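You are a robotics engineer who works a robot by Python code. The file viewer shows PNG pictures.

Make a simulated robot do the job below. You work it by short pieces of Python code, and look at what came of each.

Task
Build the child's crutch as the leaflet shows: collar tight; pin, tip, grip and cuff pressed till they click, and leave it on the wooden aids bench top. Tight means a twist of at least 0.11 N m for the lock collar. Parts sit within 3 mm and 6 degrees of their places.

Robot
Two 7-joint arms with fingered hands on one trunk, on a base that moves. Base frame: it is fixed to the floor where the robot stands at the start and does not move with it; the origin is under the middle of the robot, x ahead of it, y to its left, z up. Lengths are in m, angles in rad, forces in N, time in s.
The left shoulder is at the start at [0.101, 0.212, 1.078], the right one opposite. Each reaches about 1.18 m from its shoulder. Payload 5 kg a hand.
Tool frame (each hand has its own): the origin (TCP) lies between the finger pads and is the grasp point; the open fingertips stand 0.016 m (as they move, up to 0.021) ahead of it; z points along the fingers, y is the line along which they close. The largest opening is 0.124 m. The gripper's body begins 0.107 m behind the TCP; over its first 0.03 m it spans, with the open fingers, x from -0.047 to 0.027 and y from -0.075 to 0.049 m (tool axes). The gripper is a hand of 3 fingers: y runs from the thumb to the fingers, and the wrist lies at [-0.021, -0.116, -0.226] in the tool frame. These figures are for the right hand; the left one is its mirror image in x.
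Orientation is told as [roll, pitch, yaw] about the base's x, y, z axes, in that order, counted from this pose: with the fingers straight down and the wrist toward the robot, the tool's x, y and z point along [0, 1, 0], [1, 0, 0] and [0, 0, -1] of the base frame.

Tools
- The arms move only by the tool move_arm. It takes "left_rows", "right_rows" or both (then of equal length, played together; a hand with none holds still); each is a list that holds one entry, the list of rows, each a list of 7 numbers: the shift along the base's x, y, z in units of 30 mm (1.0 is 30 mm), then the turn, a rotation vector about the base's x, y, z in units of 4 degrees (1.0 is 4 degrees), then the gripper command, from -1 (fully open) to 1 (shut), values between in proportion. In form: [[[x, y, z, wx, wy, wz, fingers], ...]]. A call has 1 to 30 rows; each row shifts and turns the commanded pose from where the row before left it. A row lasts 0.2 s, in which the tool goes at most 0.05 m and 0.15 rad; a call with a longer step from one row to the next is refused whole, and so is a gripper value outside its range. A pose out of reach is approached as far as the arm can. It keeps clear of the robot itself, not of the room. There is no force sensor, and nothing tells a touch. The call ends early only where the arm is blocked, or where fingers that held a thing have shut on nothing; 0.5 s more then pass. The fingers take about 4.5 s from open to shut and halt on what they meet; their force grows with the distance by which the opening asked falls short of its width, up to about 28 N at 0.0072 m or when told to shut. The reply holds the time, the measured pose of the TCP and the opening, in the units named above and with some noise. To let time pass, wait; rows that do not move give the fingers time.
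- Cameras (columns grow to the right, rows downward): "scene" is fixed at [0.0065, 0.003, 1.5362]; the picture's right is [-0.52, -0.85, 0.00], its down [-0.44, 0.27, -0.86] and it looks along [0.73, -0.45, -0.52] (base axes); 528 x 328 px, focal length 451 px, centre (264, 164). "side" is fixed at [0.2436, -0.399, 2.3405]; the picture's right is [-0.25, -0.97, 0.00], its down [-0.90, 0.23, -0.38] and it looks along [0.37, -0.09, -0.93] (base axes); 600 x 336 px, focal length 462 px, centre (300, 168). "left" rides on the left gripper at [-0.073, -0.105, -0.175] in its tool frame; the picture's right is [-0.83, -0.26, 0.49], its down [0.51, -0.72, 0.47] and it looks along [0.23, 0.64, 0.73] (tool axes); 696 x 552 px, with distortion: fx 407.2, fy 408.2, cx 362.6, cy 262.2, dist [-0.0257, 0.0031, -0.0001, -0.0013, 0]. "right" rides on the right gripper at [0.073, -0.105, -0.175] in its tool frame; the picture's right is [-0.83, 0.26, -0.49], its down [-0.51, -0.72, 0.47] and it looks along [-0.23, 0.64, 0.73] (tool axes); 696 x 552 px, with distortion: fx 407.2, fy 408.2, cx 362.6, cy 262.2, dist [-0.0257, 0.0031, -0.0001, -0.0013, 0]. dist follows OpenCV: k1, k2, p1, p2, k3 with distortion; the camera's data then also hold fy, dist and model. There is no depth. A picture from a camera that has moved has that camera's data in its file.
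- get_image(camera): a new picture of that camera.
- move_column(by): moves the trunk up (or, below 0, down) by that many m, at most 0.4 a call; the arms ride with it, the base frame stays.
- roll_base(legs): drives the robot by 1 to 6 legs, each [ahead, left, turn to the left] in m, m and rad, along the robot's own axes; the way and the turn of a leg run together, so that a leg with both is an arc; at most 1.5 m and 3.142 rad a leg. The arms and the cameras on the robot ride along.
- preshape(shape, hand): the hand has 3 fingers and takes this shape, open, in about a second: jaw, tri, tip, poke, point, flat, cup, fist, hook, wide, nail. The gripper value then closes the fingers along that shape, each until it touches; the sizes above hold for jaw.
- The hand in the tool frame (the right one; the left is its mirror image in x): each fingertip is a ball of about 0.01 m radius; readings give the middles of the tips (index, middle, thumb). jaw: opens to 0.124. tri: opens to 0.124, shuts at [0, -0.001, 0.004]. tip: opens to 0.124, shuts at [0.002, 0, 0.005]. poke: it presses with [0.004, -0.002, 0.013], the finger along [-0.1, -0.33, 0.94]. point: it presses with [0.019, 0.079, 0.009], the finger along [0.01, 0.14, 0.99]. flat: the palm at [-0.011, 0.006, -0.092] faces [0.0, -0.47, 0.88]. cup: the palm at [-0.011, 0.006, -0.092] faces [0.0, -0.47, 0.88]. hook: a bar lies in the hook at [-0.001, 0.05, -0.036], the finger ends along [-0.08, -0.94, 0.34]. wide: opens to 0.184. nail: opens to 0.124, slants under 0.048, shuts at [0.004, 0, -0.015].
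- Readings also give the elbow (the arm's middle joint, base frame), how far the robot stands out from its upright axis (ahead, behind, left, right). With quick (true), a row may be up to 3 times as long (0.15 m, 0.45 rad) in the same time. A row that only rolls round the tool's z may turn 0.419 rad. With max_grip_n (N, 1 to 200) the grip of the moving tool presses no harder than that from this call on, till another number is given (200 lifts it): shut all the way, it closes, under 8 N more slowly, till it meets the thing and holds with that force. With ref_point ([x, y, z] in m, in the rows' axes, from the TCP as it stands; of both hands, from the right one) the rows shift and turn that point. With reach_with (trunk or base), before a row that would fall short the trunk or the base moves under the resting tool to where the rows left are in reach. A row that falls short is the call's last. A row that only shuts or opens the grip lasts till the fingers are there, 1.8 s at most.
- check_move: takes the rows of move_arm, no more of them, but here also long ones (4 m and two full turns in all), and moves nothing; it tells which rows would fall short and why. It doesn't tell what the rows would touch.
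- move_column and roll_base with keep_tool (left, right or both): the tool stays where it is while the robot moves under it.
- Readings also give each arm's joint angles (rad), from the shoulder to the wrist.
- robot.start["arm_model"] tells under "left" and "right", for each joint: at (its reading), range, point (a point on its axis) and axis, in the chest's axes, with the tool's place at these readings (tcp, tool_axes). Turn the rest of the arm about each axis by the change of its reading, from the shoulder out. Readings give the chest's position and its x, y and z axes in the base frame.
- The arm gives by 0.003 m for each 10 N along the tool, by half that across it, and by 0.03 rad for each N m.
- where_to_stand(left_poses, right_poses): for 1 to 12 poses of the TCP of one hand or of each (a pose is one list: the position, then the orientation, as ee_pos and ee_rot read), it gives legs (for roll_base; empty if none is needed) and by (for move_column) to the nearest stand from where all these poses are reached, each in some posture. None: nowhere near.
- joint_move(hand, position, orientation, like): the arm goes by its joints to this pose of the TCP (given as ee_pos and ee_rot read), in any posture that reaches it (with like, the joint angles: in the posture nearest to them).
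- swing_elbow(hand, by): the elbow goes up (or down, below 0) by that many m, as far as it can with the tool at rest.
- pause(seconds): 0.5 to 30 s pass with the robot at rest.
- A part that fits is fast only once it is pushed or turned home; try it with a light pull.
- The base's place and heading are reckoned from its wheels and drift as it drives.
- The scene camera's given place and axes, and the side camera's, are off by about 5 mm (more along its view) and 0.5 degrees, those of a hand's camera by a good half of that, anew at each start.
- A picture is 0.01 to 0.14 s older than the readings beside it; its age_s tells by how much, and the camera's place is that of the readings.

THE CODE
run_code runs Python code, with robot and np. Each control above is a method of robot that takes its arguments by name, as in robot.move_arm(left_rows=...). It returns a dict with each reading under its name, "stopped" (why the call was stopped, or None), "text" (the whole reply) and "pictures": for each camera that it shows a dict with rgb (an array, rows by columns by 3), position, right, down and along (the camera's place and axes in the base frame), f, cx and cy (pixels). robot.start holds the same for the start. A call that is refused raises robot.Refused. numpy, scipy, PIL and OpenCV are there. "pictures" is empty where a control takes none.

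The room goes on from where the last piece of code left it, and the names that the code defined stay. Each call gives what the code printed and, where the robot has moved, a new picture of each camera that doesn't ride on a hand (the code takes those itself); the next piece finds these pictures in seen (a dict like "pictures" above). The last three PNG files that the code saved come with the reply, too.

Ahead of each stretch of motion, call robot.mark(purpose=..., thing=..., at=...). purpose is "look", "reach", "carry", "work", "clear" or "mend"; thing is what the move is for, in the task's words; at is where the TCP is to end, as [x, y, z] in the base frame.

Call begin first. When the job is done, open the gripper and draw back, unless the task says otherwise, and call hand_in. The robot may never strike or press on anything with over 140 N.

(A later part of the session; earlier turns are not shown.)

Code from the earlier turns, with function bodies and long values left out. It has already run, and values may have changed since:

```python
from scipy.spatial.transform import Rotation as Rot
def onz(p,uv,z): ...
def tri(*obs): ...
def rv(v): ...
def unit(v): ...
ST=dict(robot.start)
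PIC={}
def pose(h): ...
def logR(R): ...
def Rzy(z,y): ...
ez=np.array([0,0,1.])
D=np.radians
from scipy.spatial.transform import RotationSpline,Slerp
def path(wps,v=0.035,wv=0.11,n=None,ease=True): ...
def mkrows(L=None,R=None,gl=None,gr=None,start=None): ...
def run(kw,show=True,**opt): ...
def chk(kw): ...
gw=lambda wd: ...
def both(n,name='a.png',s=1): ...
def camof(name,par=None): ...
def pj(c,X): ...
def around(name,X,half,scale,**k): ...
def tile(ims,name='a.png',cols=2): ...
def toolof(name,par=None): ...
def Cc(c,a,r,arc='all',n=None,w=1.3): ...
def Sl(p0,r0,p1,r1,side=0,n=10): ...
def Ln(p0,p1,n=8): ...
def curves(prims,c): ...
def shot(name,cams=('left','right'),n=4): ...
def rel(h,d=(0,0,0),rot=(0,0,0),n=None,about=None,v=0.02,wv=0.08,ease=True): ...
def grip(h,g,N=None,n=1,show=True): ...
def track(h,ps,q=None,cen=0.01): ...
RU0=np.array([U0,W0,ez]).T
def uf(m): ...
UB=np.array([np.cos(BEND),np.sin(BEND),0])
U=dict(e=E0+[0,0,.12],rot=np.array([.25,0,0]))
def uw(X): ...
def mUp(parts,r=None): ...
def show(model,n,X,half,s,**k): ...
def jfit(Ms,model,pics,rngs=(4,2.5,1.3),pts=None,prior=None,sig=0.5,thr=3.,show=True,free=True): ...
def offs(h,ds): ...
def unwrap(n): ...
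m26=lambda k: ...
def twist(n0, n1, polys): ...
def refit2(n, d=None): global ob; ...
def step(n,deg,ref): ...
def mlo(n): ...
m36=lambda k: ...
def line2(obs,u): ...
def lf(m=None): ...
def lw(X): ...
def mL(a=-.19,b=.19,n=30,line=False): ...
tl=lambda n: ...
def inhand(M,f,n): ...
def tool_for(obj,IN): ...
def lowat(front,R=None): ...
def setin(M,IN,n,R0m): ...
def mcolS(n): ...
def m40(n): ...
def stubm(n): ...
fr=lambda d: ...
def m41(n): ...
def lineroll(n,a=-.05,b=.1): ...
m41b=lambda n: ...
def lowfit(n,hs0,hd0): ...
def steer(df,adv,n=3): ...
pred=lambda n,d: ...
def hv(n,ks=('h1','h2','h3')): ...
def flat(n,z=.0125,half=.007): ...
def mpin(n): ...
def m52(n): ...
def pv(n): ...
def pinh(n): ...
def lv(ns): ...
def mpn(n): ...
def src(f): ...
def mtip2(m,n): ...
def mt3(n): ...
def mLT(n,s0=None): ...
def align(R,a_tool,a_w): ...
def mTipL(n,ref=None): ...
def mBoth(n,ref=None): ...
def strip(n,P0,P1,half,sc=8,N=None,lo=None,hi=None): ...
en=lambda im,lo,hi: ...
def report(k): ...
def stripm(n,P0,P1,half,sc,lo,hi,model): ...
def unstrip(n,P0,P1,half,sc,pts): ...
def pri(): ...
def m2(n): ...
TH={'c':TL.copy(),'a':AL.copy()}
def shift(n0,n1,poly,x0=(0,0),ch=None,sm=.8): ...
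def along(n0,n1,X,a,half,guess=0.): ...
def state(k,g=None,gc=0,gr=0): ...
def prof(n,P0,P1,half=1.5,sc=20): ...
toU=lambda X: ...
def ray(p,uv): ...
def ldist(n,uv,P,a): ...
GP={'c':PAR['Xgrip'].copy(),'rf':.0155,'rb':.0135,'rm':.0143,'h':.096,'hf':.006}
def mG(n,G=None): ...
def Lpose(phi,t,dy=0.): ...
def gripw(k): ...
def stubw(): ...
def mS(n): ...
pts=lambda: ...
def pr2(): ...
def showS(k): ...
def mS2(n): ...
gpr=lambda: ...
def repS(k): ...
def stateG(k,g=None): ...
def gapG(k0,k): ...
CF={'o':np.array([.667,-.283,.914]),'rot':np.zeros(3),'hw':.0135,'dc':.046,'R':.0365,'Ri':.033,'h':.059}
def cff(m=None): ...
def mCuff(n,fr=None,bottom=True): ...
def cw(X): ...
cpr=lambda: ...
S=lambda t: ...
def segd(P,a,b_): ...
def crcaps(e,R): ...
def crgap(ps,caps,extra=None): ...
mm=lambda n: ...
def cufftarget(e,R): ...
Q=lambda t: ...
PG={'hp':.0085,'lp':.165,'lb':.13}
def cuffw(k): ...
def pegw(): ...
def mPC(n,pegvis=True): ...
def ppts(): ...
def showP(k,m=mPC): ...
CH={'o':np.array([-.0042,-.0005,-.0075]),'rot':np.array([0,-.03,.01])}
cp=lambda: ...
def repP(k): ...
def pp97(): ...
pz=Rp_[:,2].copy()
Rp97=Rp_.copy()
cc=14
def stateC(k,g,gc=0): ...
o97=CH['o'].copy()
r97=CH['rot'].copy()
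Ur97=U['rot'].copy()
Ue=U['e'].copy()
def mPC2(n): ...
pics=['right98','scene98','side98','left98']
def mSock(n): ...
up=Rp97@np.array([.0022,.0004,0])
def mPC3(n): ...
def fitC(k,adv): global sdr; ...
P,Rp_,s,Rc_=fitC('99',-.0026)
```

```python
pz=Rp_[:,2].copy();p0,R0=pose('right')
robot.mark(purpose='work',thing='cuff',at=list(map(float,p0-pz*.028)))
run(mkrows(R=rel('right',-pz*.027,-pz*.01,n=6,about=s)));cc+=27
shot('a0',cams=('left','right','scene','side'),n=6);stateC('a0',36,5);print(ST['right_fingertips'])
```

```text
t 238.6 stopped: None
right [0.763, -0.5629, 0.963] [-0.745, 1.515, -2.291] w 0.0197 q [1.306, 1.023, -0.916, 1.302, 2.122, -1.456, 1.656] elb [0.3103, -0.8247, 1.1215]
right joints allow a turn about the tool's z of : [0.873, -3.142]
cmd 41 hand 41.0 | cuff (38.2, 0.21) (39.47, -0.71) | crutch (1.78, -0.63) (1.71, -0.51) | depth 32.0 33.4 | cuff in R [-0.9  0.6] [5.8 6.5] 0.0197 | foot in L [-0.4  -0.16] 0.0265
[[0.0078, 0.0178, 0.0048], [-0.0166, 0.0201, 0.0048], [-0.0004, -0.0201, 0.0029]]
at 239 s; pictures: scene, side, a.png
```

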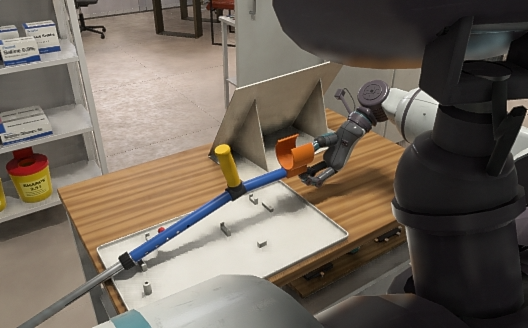

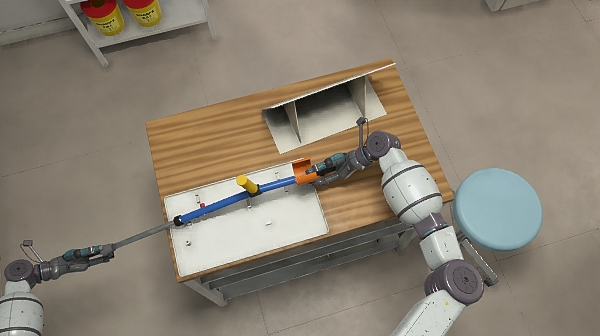

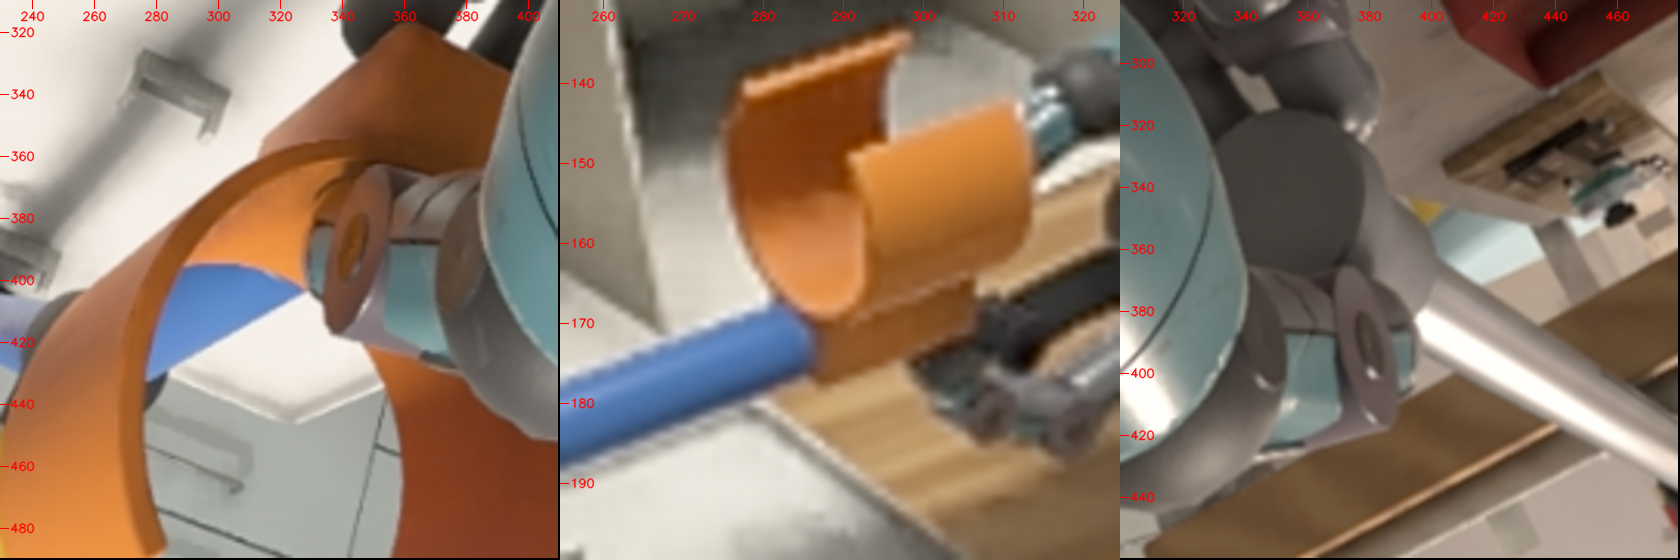

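```python
uU=uf(U)[1][:,0].copy()
run(mkrows(L=offs('left',[uU*x for x in(.003,.006,.008,.009)]),R=offs('right',[-pz*x for x in(.003,.006,.008,.009)])));cc+=9
shot('a1',cams=('left','right','scene','side'),n=6);stateC('a1',39,2);print(ST['right_fingertips'],ST['left_fingertips'])
tile([around('right'+k,(308,400),(28,20),14,gain=1.3) for k in('a0','a1')]+[around('scene'+k,(288,170),(17,12),23,gain=1.3) for k in('a0','a1')],'b.png')
```

```text
t 239.8 stopped: None
left [0.7285, 0.1566, 0.8062] [-3.022, 1.286, -1.395] w 0.027 q [0.965, 0.876, -0.71, 1.002, 2.313, -1.445, 1.23] elb [0.2812, 0.3475, 1.0104]
right [0.7635, -0.5596, 0.9644] [-0.718, 1.514, -2.267] w 0.0201 q [1.321, 1.03, -0.942, 1.306, 2.133, -1.442, 1.656] elb [0.315, -0.8256, 1.124]
left joints allow a turn about the tool's z of : [2.443, -0.698]
right joints allow a turn about the tool's z of : [0.873, -3.142]
cmd 50 hand 43.3 | cuff (38.33, 1.06) (40.26, -0.24) | crutch (1.2, -0.38) (1.15, -0.25) | depth 32.7 34.7 | cuff in R [-0.6  0.1] [7.  6.7] 0.0201 | foot in L [-1.48 -0.89] 0.027
[[0.0078, 0.0178, 0.0048], [-0.0166, 0.0201, 0.0048], [-0.0004, -0.0201, 0.0029]] [[-0.01, 0.0205, 0.0045], [0.0144, 0.0251, 0.0043], [0.0004, -0.0246, 0.0028]]
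at 240 s; pictures: scene, side, a.png, b.png
```

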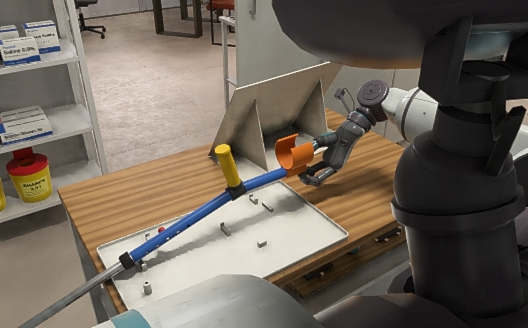

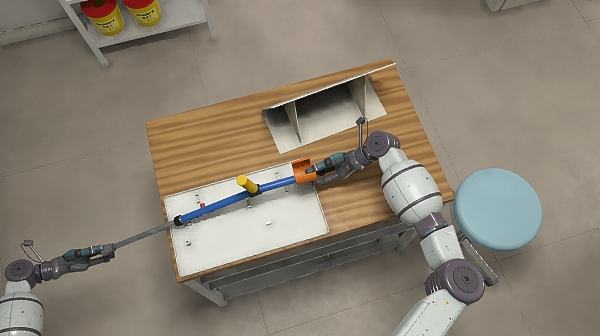

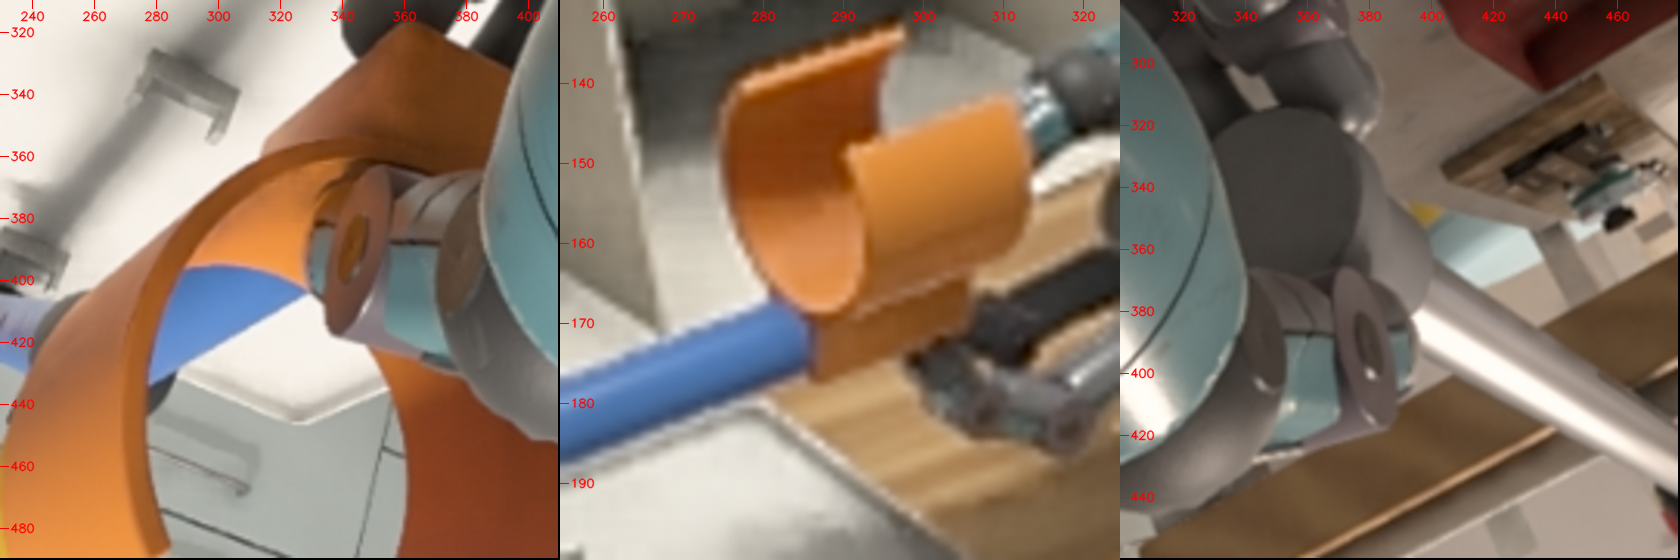

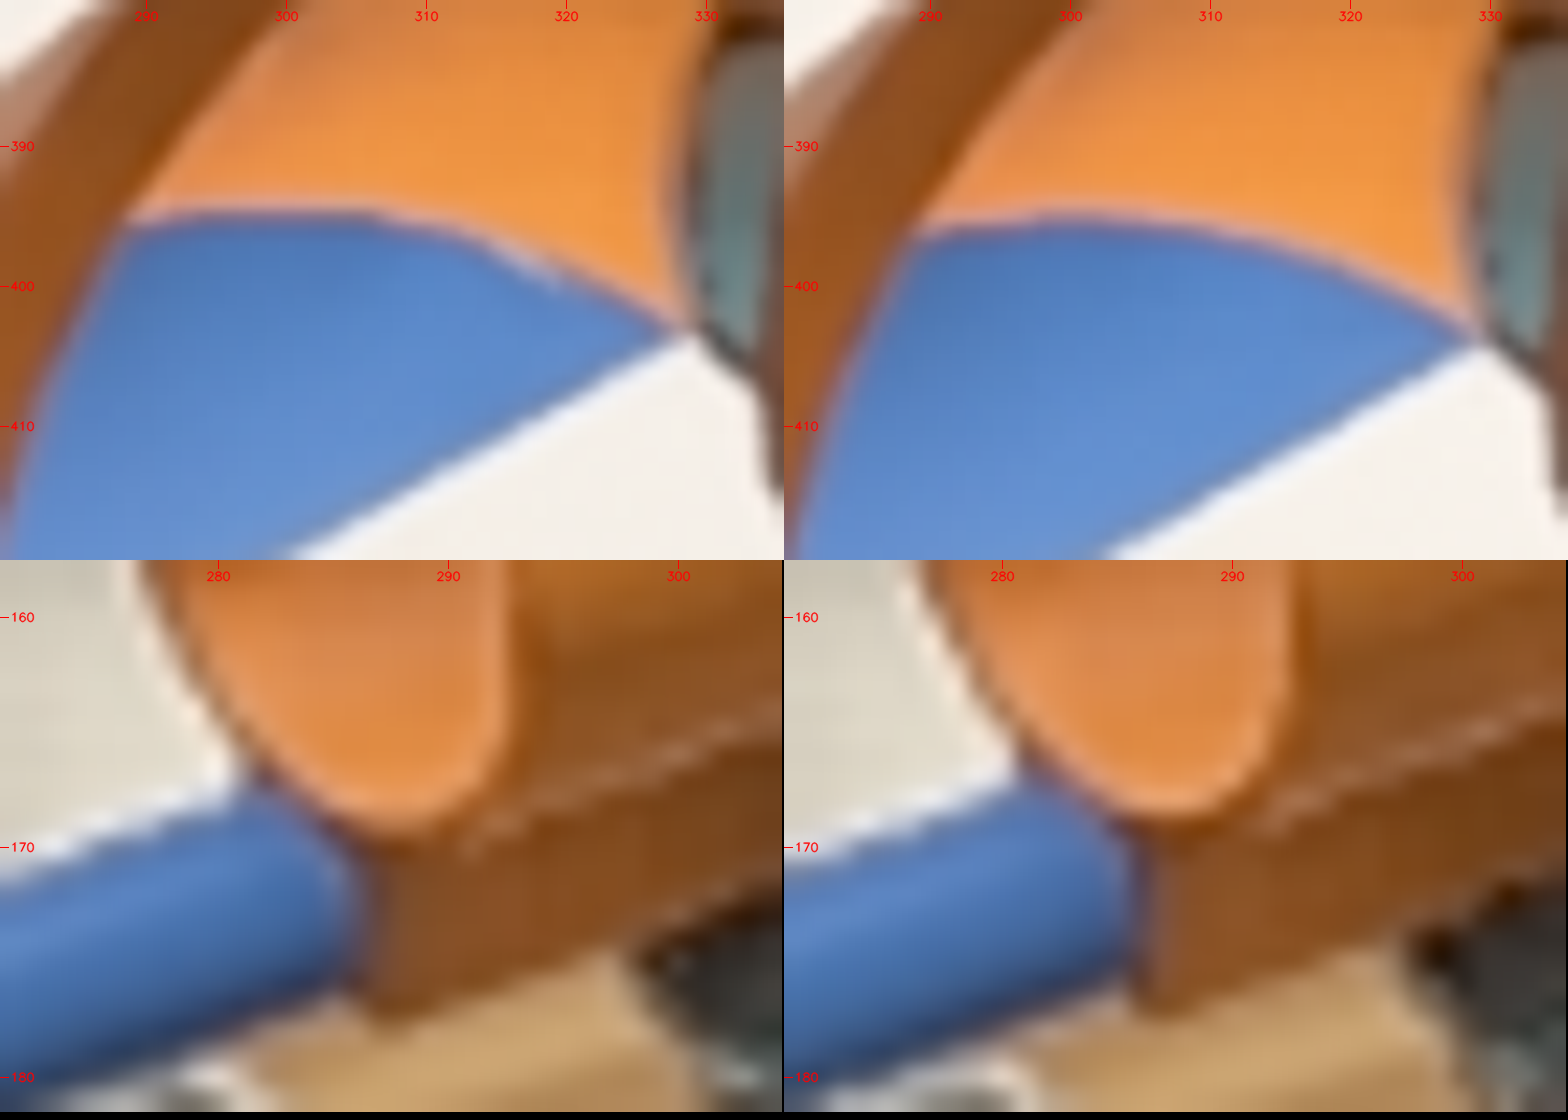

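```python
run(mkrows(L=offs('left',[uU*x for x in(.0025,.0045)]),R=offs('right',[-pz*x for x in(.0025,.0045)])));cc+=4.5
shot('a2',cams=('left','right','scene','side'),n=6);stateC('a2',39,2);print(ST['right_fingertips'],ST['left_fingertips'])
```

```text
t 240.7 stopped: None
left [0.7289, 0.1558, 0.8061] [-3.022, 1.286, -1.395] w 0.0289 q [0.962, 0.876, -0.709, 1.007, 2.313, -1.442, 1.232] elb [0.2772, 0.3457, 1.013]
right [0.7643, -0.5602, 0.9633] [-0.712, 1.514, -2.262] w 0.0229 q [1.319, 1.03, -0.941, 1.309, 2.131, -1.438, 1.662] elb [0.315, -0.8256, 1.124]
left joints allow a turn about the tool's z of : [2.443, -0.698]
right joints allow a turn about the tool's z of : [0.873, -3.316]
cmd 54.5 hand 43.7 | cuff (39.16, 1.29) (40.78, -0.06) | crutch (1.74, -0.18) (1.94, -0.15) | depth 33.0 34.4 | cuff in R [1.4 0.4] [6.9 6.3] 0.0229 | foot in L [-2.55 -0.16] 0.0289
[[0.0072, 0.0178, 0.0036], [-0.016, 0.0186, 0.0034], [0.0001, -0.0202, 0.0019]] [[-0.0085, 0.0217, 0.0039], [0.0155, 0.0239, 0.0039], [0.0004, -0.0246, 0.0028]]
at 241 s; pictures: scene, side, a.png
```

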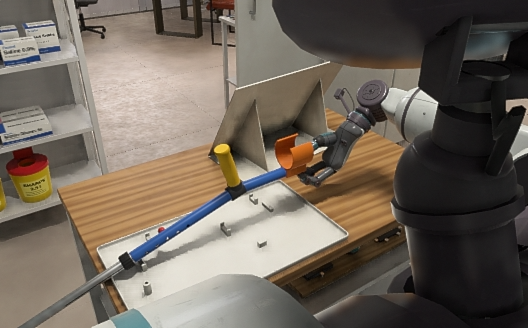

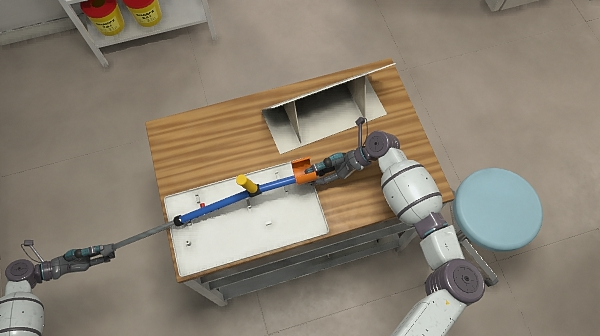

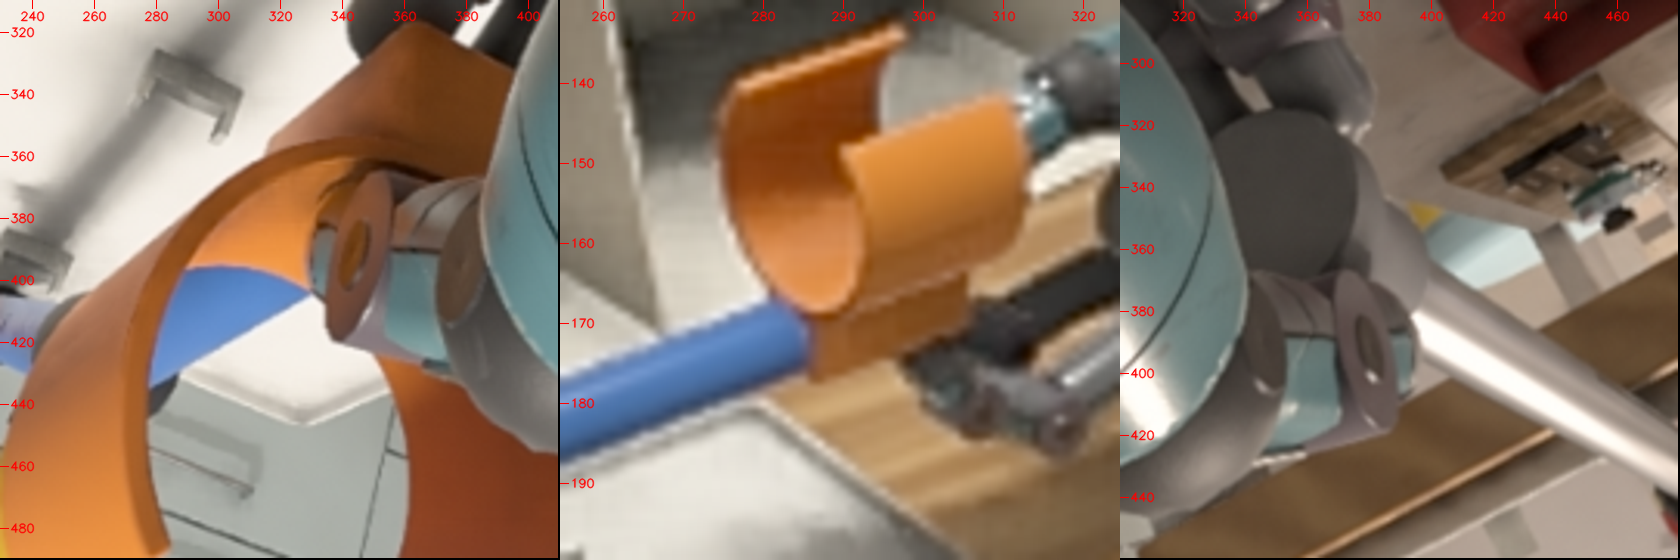

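```python
robot.mark(purpose='work',thing='cuff',at=list(map(float,pose('right')[0]+pz*.004)))
run(mkrows(L=offs('left',[-uU*x for x in(.005,.01,.0135,.0155)]),R=offs('right',[pz*x for x in(.005,.01,.0135,.016)])));cc-=16
shot('a3',cams=('left','right','scene','side'),n=8);stateC('a3',38,1)
tile([around('right'+k,(308,400),(28,20),14,gain=1.3) for k in('a2','a3')]+[around('scene'+k,(288,170),(17,12),23,gain=1.3) for k in('a2','a3')],'b.png')
print('L moved from a0',(toolof('lefta3')[0]-toolof('lefta0')[0])@uU*1e3, along('sidea0','sidea3',toolof('lefta0')[0]-uU*.06+ez*.03,uU,(16,12)))
```

```text
t 241.8 stopped: None
left [0.7286, 0.1569, 0.8064] [-3.013, 1.284, -1.389] w 0.028 q [0.976, 0.878, -0.73, 0.991, 2.328, -1.449, 1.216] elb [0.2846, 0.3456, 1.0143]
right [0.7632, -0.5618, 0.9637] [-0.757, 1.516, -2.3] w 0.0219 q [1.318, 1.026, -0.939, 1.299, 2.133, -1.45, 1.651] elb [0.3134, -0.8244, 1.1227]
left joints allow a turn about the tool's z of : [2.269, -0.698]
right joints allow a turn about the tool's z of : [0.873, -3.142]
cmd 38.5 hand 41.3 | cuff (37.49, 0.22) (38.3, -0.66) | crutch (-0.27, -0.72) (-0.23, -0.54) | depth 33.4 34.1 | cuff in R [1.  0.8] [7.1 5.7] 0.0219 | foot in L [-1.46  0.49] 0.028
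L moved from a0 1.3737784995903566 (0.8, -0.01)
at 242 s; pictures: scene, side, a.png, b.png
```

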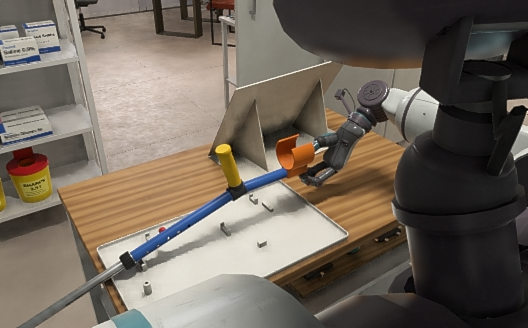

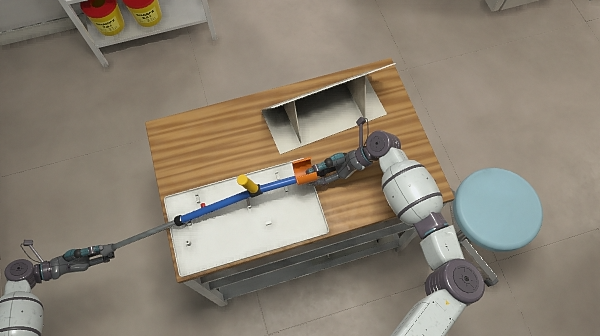

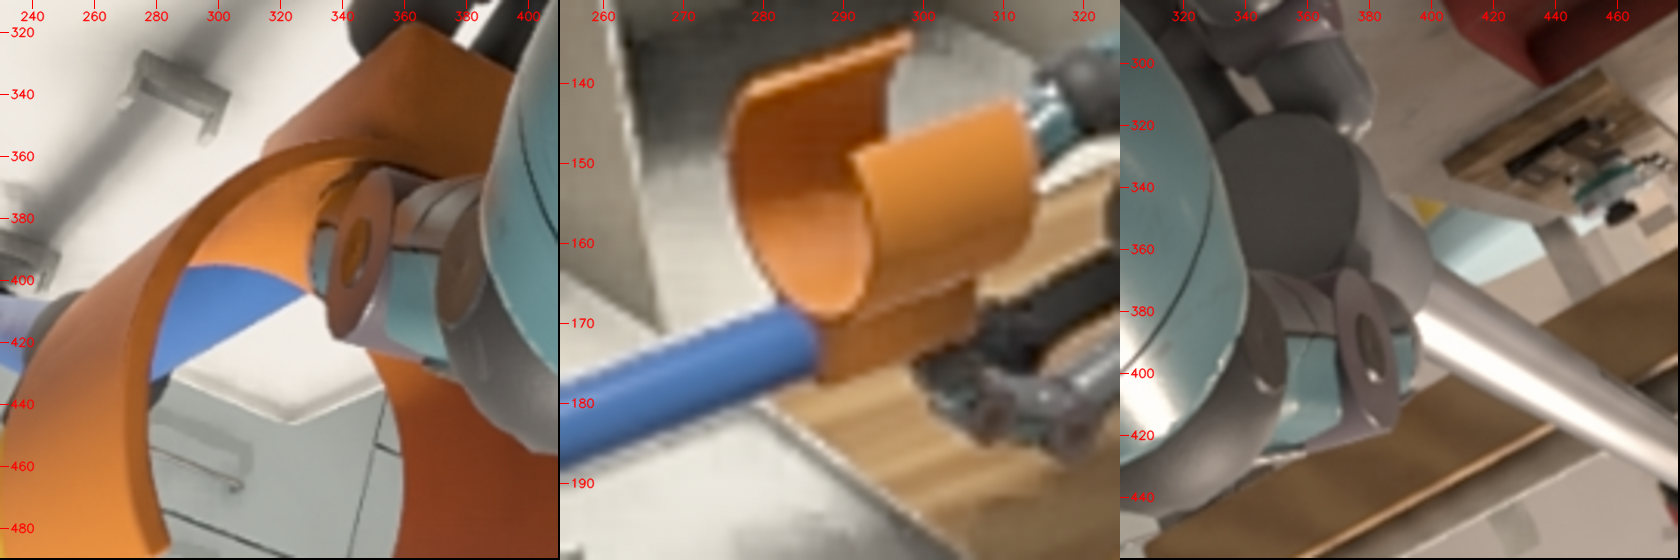

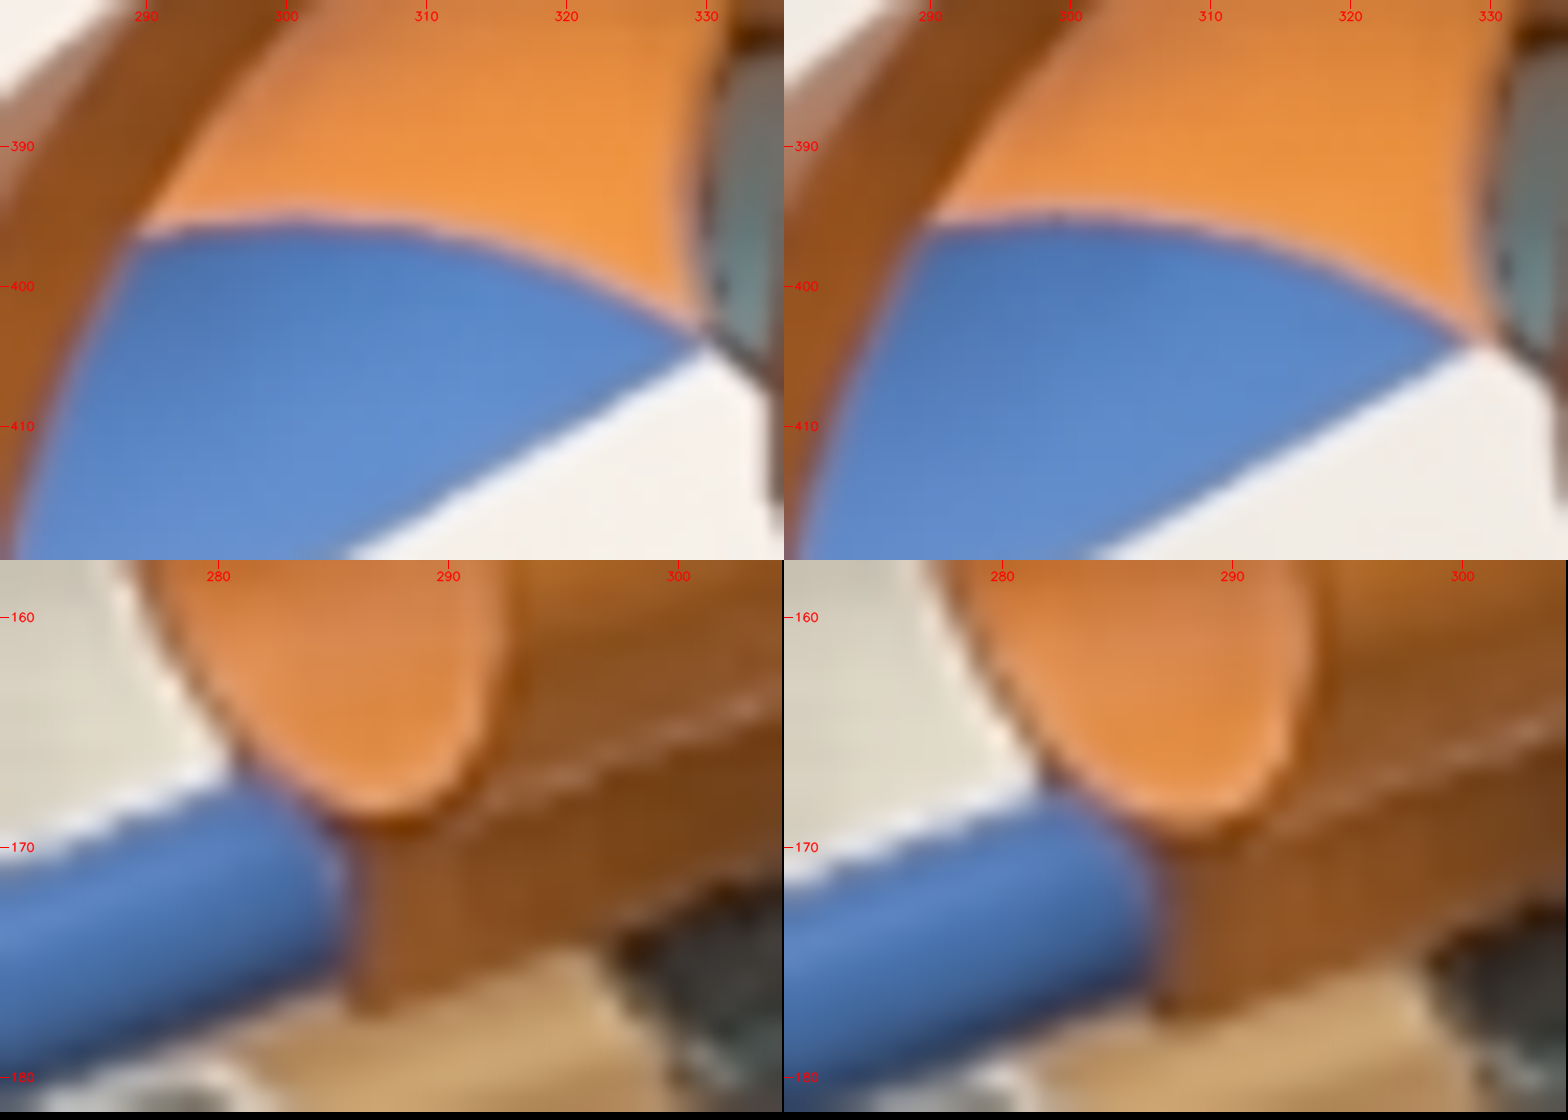

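```python
tile([around('side70',(325,115),(80,62),5.2),around('scene70',(280,125),(80,68),5.2),around('right96',(140,110),(140,110),2.9),around('right66',(480,110),(140,110),2.9)],'a.png')
```

```text
at 242 s; pictures: a.png
```

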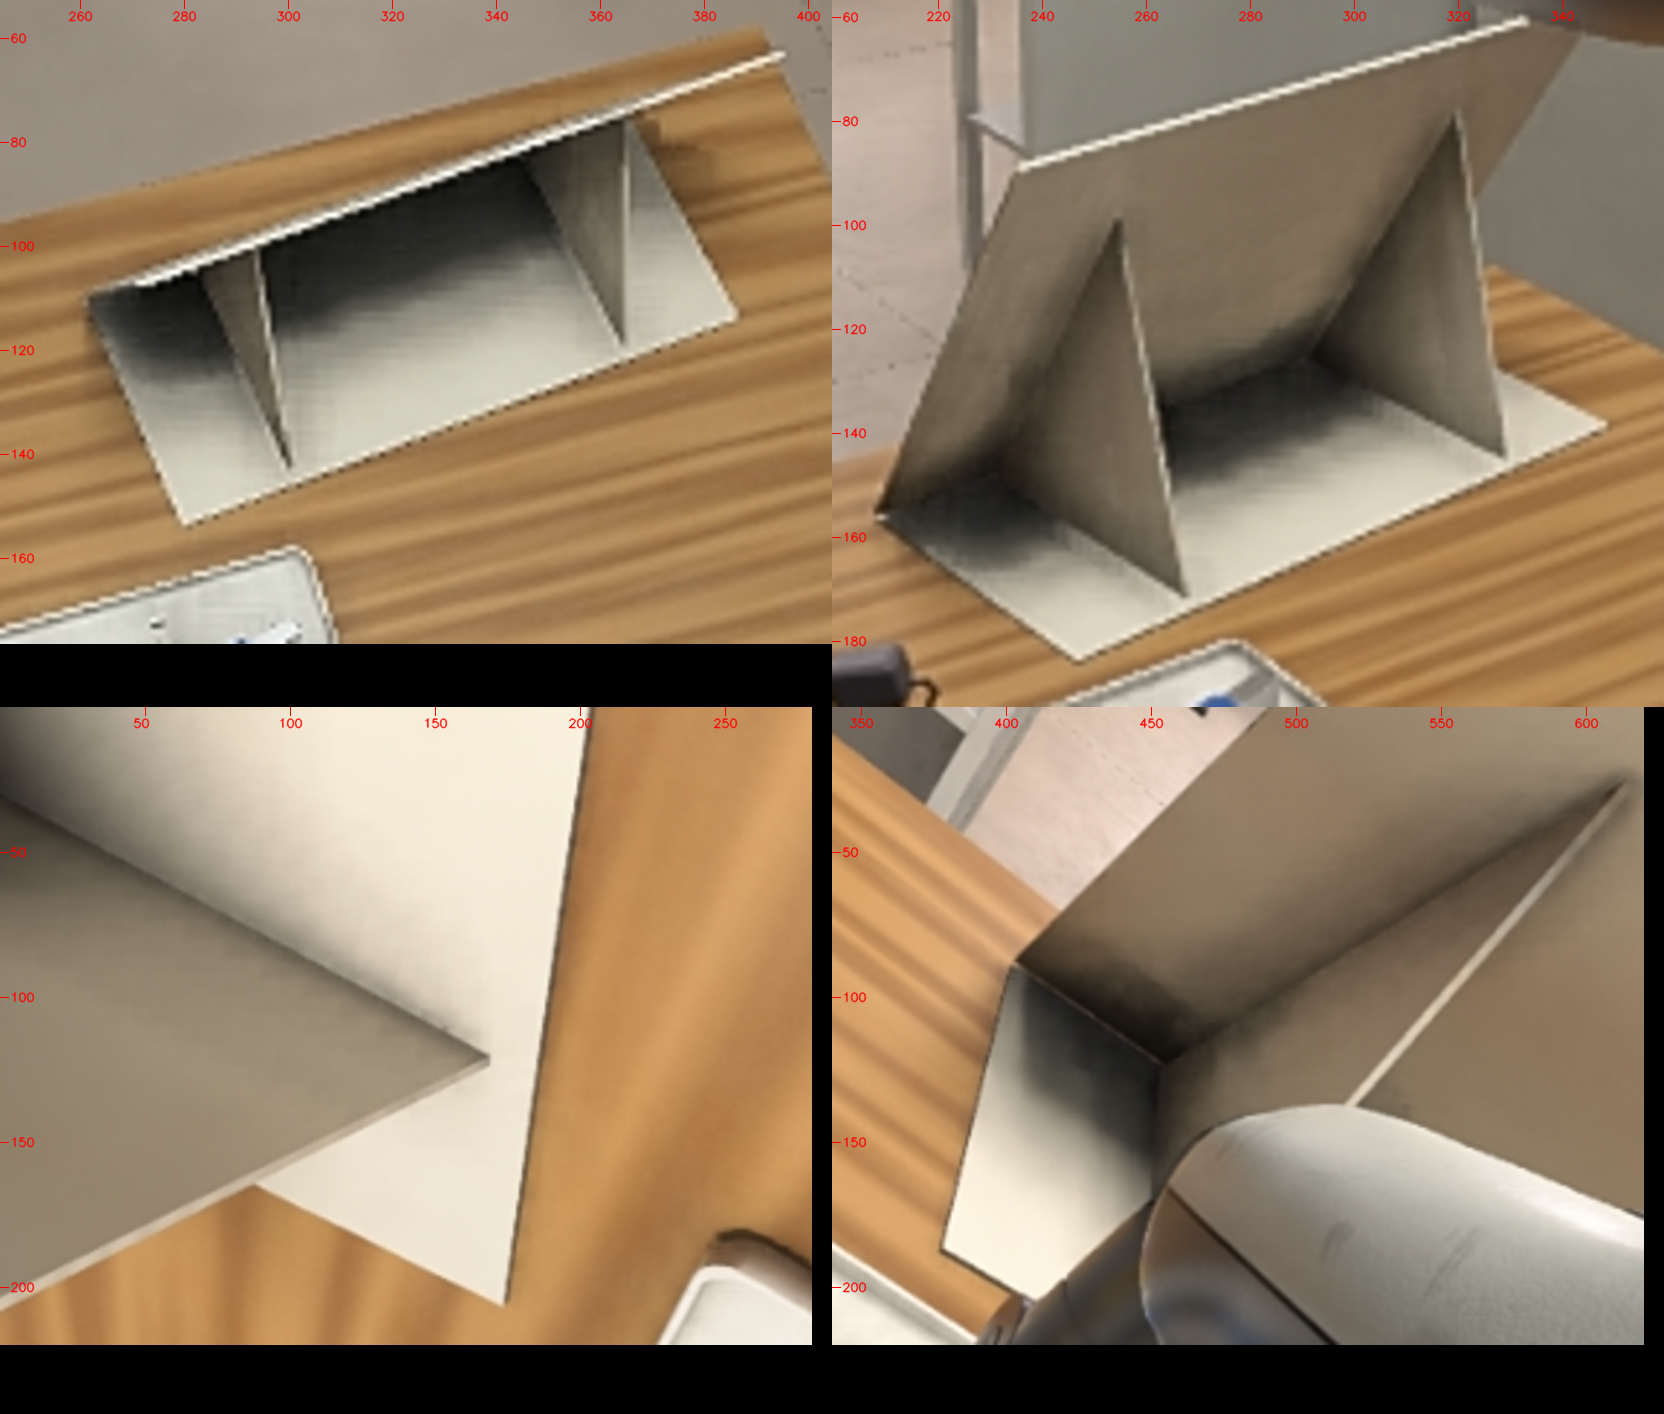

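```python
T_=lambda *o:tri(*[(camof(n),uv) for n,uv in o])
SD={}
for k,o in dict(g1b=[('side70',(300.2,142.5)),('scene70',(267.5,171.3)),('right96',(168.5,121.5))],g1t=[('scene70',(254.5,98.5)),('right66',(614,25)),('side70',(293.8,99))],g2b=[('side70',(364.8,119.3)),('scene70',(329,144.7))],g2t=[('scene70',(319.8,78)),('side70',(365.3,74))],b1=[('side70',(280,153.6)),('scene70',(246.7,183.6)),('right96',(174,206)),('right66',(378,187))],b2=[('side70',(386.3,113.8)),('scene70',(348.5,138.4))],t1=[('side70',(271,107.3)),('scene70',(235.2,88.8))],t2=[('side70',(395.3,63)),('scene70',(333.3,60.3))],f1=[('side70',(261,110.5)),('scene70',(208,156)),('right66',(403,88))]).items():
    SD[k],er=T_(*o);print(k,SD[k],er)
cs=camof('side70')
print('tray rim',[onz(cs,uv,.865).round(3) for uv in[(270,166.5),(298,158.3),(302,157.8),(304.5,160),(308,171)]])
print('table',[onz(cs,uv,.849).round(3) for uv in[(145.5,122),(390.5,58),(454.5,199),(177,281.5)]])
print(onz(camof('right96'),(246,192),.865),onz(camof('right96'),(238,195),.865),onz(camof('right96'),(255,194),.865))
```

```text
g1b [ 0.9258 -0.5712  0.8527] [1.0, 0.4, 0.9]
g1t [ 0.9876 -0.5646  1.0552] [1.7, 2.1, 0.8]
g2b [ 0.9598 -0.8208  0.8525] [0.5, 0.5]
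g2t [ 1.023  -0.8154  1.0537] [0.2, 0.2]
b1 [ 0.9024 -0.4905  0.8521] [0.6, 0.2, 0.3, 0.4]
b2 [ 0.9634 -0.9042  0.8505] [0.8, 0.8]
t1 [ 0.9422 -0.4842  1.1148] [0.6, 0.6]
t2 [ 1.0331 -0.8968  1.0882] [20.1, 20.1]
f1 [ 1.0868 -0.4625  0.8552] [0.7, 1.0, 0.4]
tray rim [array([ 0.858, -0.446,  0.865]), array([ 0.864, -0.547,  0.865]), array([ 0.862, -0.561,  0.865]), array([ 0.852, -0.567,  0.865]), array([ 0.809, -0.569,  0.865])]
table [array([ 1.146, -0.046,  0.849]), array([ 1.192, -0.997,  0.849]), array([ 0.594, -1.027,  0.849]), array([ 0.552, -0.073,  0.849])]
[ 0.8624 -0.5691  0.865 ] [ 0.8657 -0.5618  0.865 ] [ 0.8569 -0.5724  0.865 ]
at 242 s; pictures: none, as the robot has not moved
```

```python
CH['o']=CH['o']+[0,0,-.001];P,Rp_,s,Rc_=fitC('a3',-.002)
eA,RA=uf(U);uU=RA[:,0].copy();pl,Rl=pose('left');pl=pl+uU*.003;TCn=pl+Rl@(TH['c']+[0,-.001,-.001]);RIM=uw([-.033,0,0]);axl=unit(RIM-TCn);wA=unit(np.cross(ez,uU));print(uU,axl,wA)
roll0=np.degrees(np.arctan2(-RA[:,1]@np.cross(uU,wA),RA[:,1]@wA));print('roll',roll0)
def rolled(f):
    A=rv(axl*D(f));sh=-wA*.0095*D(f);return (TCn+A@(pl-TCn)+sh,A@Rl),(RIM+A@(eA-RIM)+sh,A@RA)
def crcaps(e,R):
    J=e+R[:,0]*.28;Rc=cufftarget(e,R);c0=J+Rc[:,2]*.129
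    return [(J,J-R[:,1]*.108,.017),(e,J,.0123),(J,J+R@UB*.18,.018)]+[(c0+Rc@[.0465-.036*np.cos(t),.036*np.sin(t),0],c0+Rc@[.0465-.036*np.cos(t),.036*np.sin(t),.06],.003) for t in np.linspace(-2.4,2.4,13)]
N=15;wt=np.ones(N);wt[[0,-1]]=.4;wt[[1,-2]]=.8;phis=np.r_[np.zeros(3),np.cumsum(wt)/wt.sum()*roll0]
eF,RF=rolled(roll0)[1];SG=.135
Rgr=rv(RF[:,0]*D(7))@Rzy(-RF[:,2],RF[:,1]);pgr=eF+RF[:,0]*SG-Rgr@np.array([-.0037,0,.0035]);print(pgr,Rgr.round(2))
p0,R0=pose('right');sl=Slerp([0,1],Rot.from_matrix([R0,Rgr]));S=lambda t:sl(t).as_matrix()
R3=path([(p0,R0),(p0+pz*.04,S(.01)),(np.array([.745,-.615,1.06]),S(.25)),(np.array([.715,-.53,1.105]),S(.5)),(np.array([.71,-.35,1.085]),S(.8)),(pgr-Rgr[:,2]*.075,S(.98)),(pgr-Rgr[:,2]*.04,Rgr)],v=.035,wv=.13)
Lp=[rolled(f)[0] for f in phis]
print(len(R3),[round(float(crgap(x,crcaps(*rolled(phis[min(i,len(phis)-1)])[1]))),3) for i,x in enumerate(R3)])
print(min(m for q,m in track('right',R3)),track('right',R3)[-1][0],min(m for q,m in track('left',Lp)))
kw=mkrows(L=Lp,R=R3,gr=gw(.037));chk(kw)
```

```text
righta3 117/120 0.16 | scenea3 155/164 0.19 | sidea3 130/130 0.14 | lefta3 59/70 0.23
  e [ 737.6 -113.3  885.1]+-[0.5 0.5 0.6]  rot [-289.9 1575.7 -219. ]+-[2.5 5.1 1.8]  o [-3.6 -1.4 -7.8]+-[0.2 0.1 0.2]  rot [ 50.5 -39.4   1.6]+-[2.7 1.7 3.4]  n_righta3 [-0.4 -0.8 -0.3  0.1 -0.3  0.8]  n_lefta3 [-0.1 -0.  -0.   0.  -0.2 -1.1]
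socket - peg (up, toward robot, axial) [  0.8  -0.6 -35.4] turn needed [ 0.001  0.004 -0.013] P [ 0.7574 -0.5462  0.9624]
[ 0.0468 -0.9619  0.2695] [ 0.0495 -0.9576  0.2837] [ 0.9988  0.0486 -0.    ]
roll 91.607731363149
[ 0.7309 -0.2386  0.9258] [[-0.06  0.99  0.14]
 [ 0.96  0.1  -0.27]
 [-0.28  0.11 -0.95]]
23 [-0.01, 0.008, 0.009, 0.017, 0.026, 0.028, 0.028, 0.023, 0.015, 0.015, 0.017, 0.019, 0.029, 0.052, 0.073, 0.075, 0.079, 0.084, 0.08, 0.071, 0.054, 0.029, 0.016]
0.3527919640067587 [ 1.9074  0.5069 -1.7116  2.0057  0.6385 -1.592   1.3751] 0.5490374021304352
every row is in reach
at 242 s; pictures: scene, side
```

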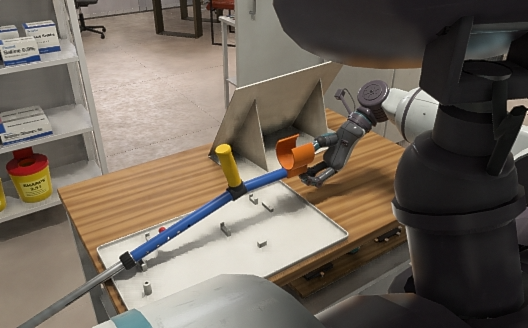

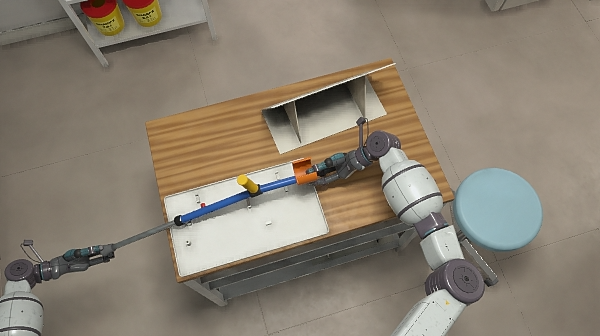

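```python
R3=path([(p0,R0),(p0+pz*.05,S(.01)),(np.array([.745,-.635,1.06]),S(.25)),(np.array([.712,-.55,1.125]),S(.5)),(np.array([.71,-.35,1.09]),S(.8)),(pgr-Rgr[:,2]*.075,S(.98)),(pgr-Rgr[:,2]*.045,Rgr)],v=.037,wv=.13)
gg=[round(float(crgap(x,crcaps(*rolled(phis[min(i,len(phis)-1)])[1]))),3) for i,x in enumerate(R3)];print(len(R3),gg);assert min(gg[3:-1])>.02
robot.mark(purpose='clear',thing='cuff',at=list(map(float,p0+pz*.05)))
run(mkrows(L=offs('left',[uU*.003]),R=offs('right',[-pz*.002])),show=False)
grip('right',gw(.035))
robot.mark(purpose='reach',thing='crutch',at=list(map(float,pgr)))
run(mkrows(L=Lp,R=R3,gr=gw(.035),start={'left':(pl,Rl),'right':(p0-pz*.002,R0)}))
shot('a4',cams=('left','right','scene','side'),n=6);both('a4')
U['e']=eF.copy();U['rot']=logR(RF@RU0.T)
tile([show(lambda n:mUp('amtbd'),'righta4',uw([.1,0,0]),(200,140),2),show(lambda n:mUp('amtbd'),'scenea4',uw([.2,0,0]),(100,70),4)],'b.png')
```

```text
23 [-0.009, 0.013, 0.024, 0.032, 0.038, 0.047, 0.047, 0.045, 0.038, 0.035, 0.037, 0.037, 0.039, 0.05, 0.072, 0.081, 0.081, 0.086, 0.083, 0.075, 0.059, 0.034, 0.02]
t 243.6 right width 0.0332 [[0.0076, 0.0274, 0.0057], [-0.0161, 0.0268, 0.0048], [-0.0004, -0.0292, 0.0039]]
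t 248.8 stopped: None
left [0.7092, 0.1576, 0.8102] [-1.855, -0.061, 0.073] w 0.0264 q [0.569, 0.494, 0.065, 1.065, 2.454, -1.241, -0.265] elb [0.1874, 0.2215, 0.8689]
right [0.7233, -0.2279, 0.9684] [-0.284, -0.111, 0.103] w 0.0332 q [1.74, 0.518, -1.52, 2.012, 0.546, -1.681, 1.243] elb [0.5085, -0.6363, 1.1702]
left joints allow a turn about the tool's z of : [0.873, -2.443]
right joints allow a turn about the tool's z of : [1.571, -4.189]
at 249 s; pictures: scene, side, a.png, b.png
```

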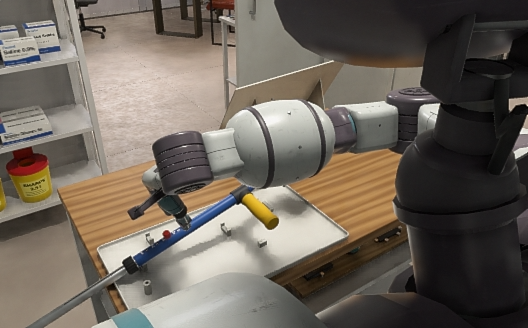

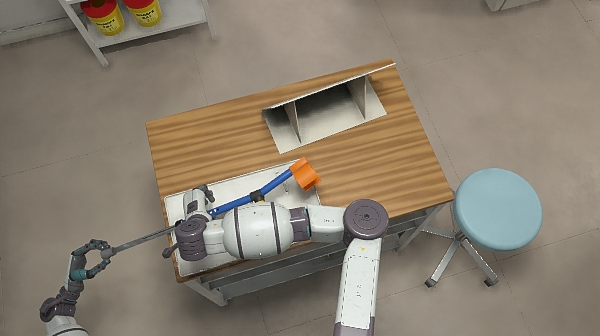

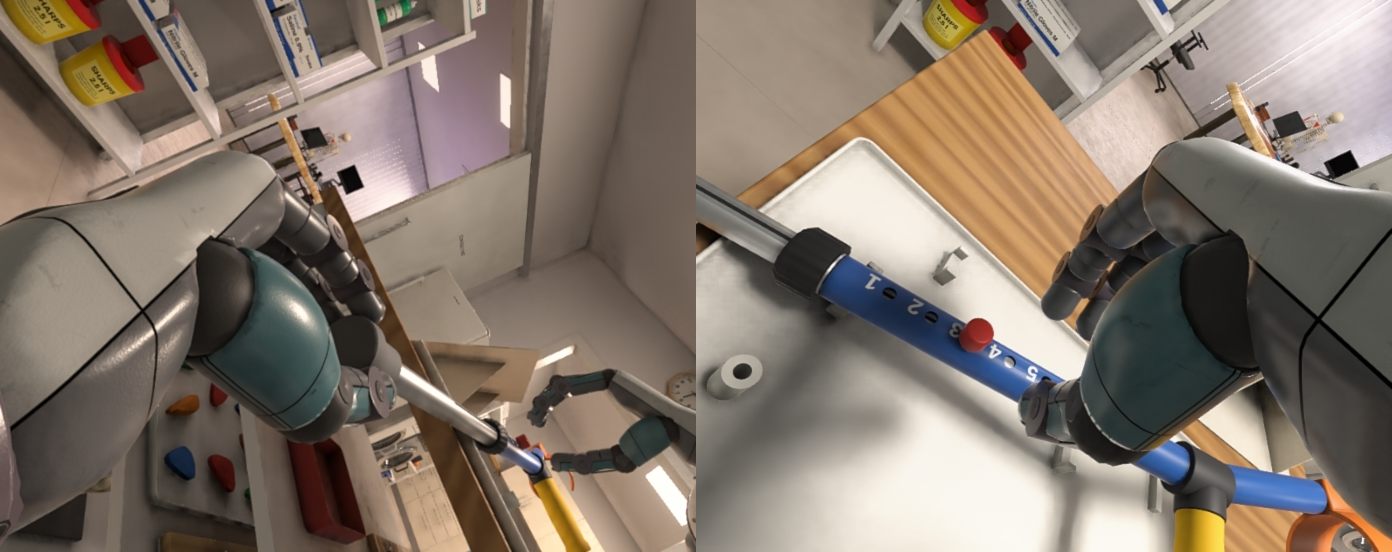

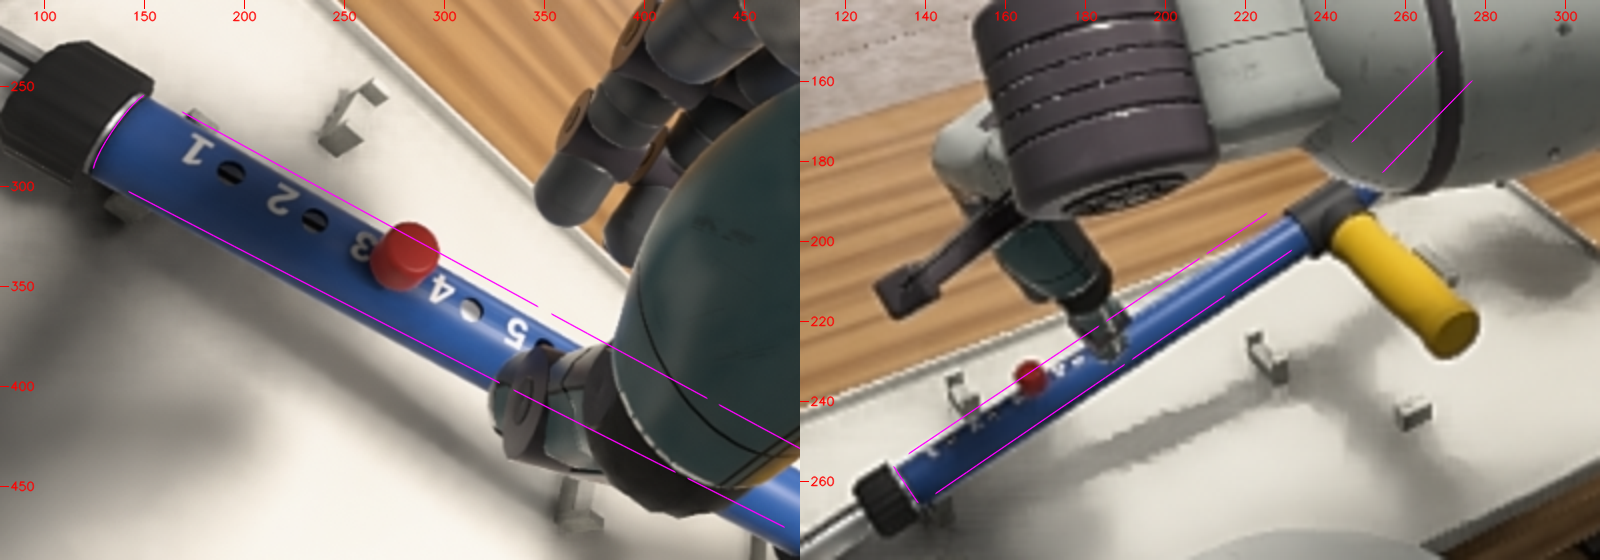

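```python
PIC['righta4']['occ']=[[(316,400),(328,383),(350,374),(383,372),(400,312),(696,270),(696,440),(560,380),(440,470),(390,470),(378,455),(326,448)],[(260,310),(300,310),(300,350),(260,350)]]
PIC['scenea4']['occ']=[[(150,100),(330,100),(330,180),(260,192),(195,200),(195,232),(160,240)]]
def mF(n):
    cam=PIC[n]['cam'];e,R=uf(U);J=e+R[:,0]*.28;a=-R[:,1]
    return mUp({'right':'atd','scene':'amtb','side':'d','left':'a'}[cam])+([Sl(J+a*.053,GP['rm'],J+a*.078,GP['rm'],n=8)] if cam!='side' else [])
B=rv(wA*D(.9))@rv(-ez*D(.5));U['e']=RIM+B@(eF-RIM);U['rot']=logR(B@RF@RU0.T);Ur=U['rot'].copy()
jfit([(U,['e','rot'])],mF,['righta4','scenea4','sidea4','lefta4'],rngs=(6,4,2.5,1.5),prior=lambda:(U['rot']-Ur)/.03)
eF,RF=uf(U);p,R=toolof('righta4');print(RF.round(3),R.T@(uw([SG,0,0])-p))
tile([show(mF,'righta4',(380,400),(280,150),1.5),show(mF,'scenea4',uw([.2,0,0]),(100,70),4)],'b.png')
```

```text
righta4 70/92 0.15 | scenea4 81/100 0.18 | sidea4 24/24 0.20 | lefta4 51/56 0.41
  e [ 723.8 -114.2  883. ]+-[0.9 0.6 0.9]  rot [-270.6  -49.7    0.1]+-[ 3.8 13.   2.5]  n_righta4 [-0.1 -0.6 -0.1  0.3 -0.  -0.3]  n_lefta4 [-0.5 -0.  -0.1 -0.1 -0.1 -0.7]
[[ 0.043  0.998 -0.049]
 [-0.962  0.055  0.267]
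 [ 0.269  0.036  0.962]] [-0.0017 -0.0015  0.0514]
at 249 s; pictures: b.png
```

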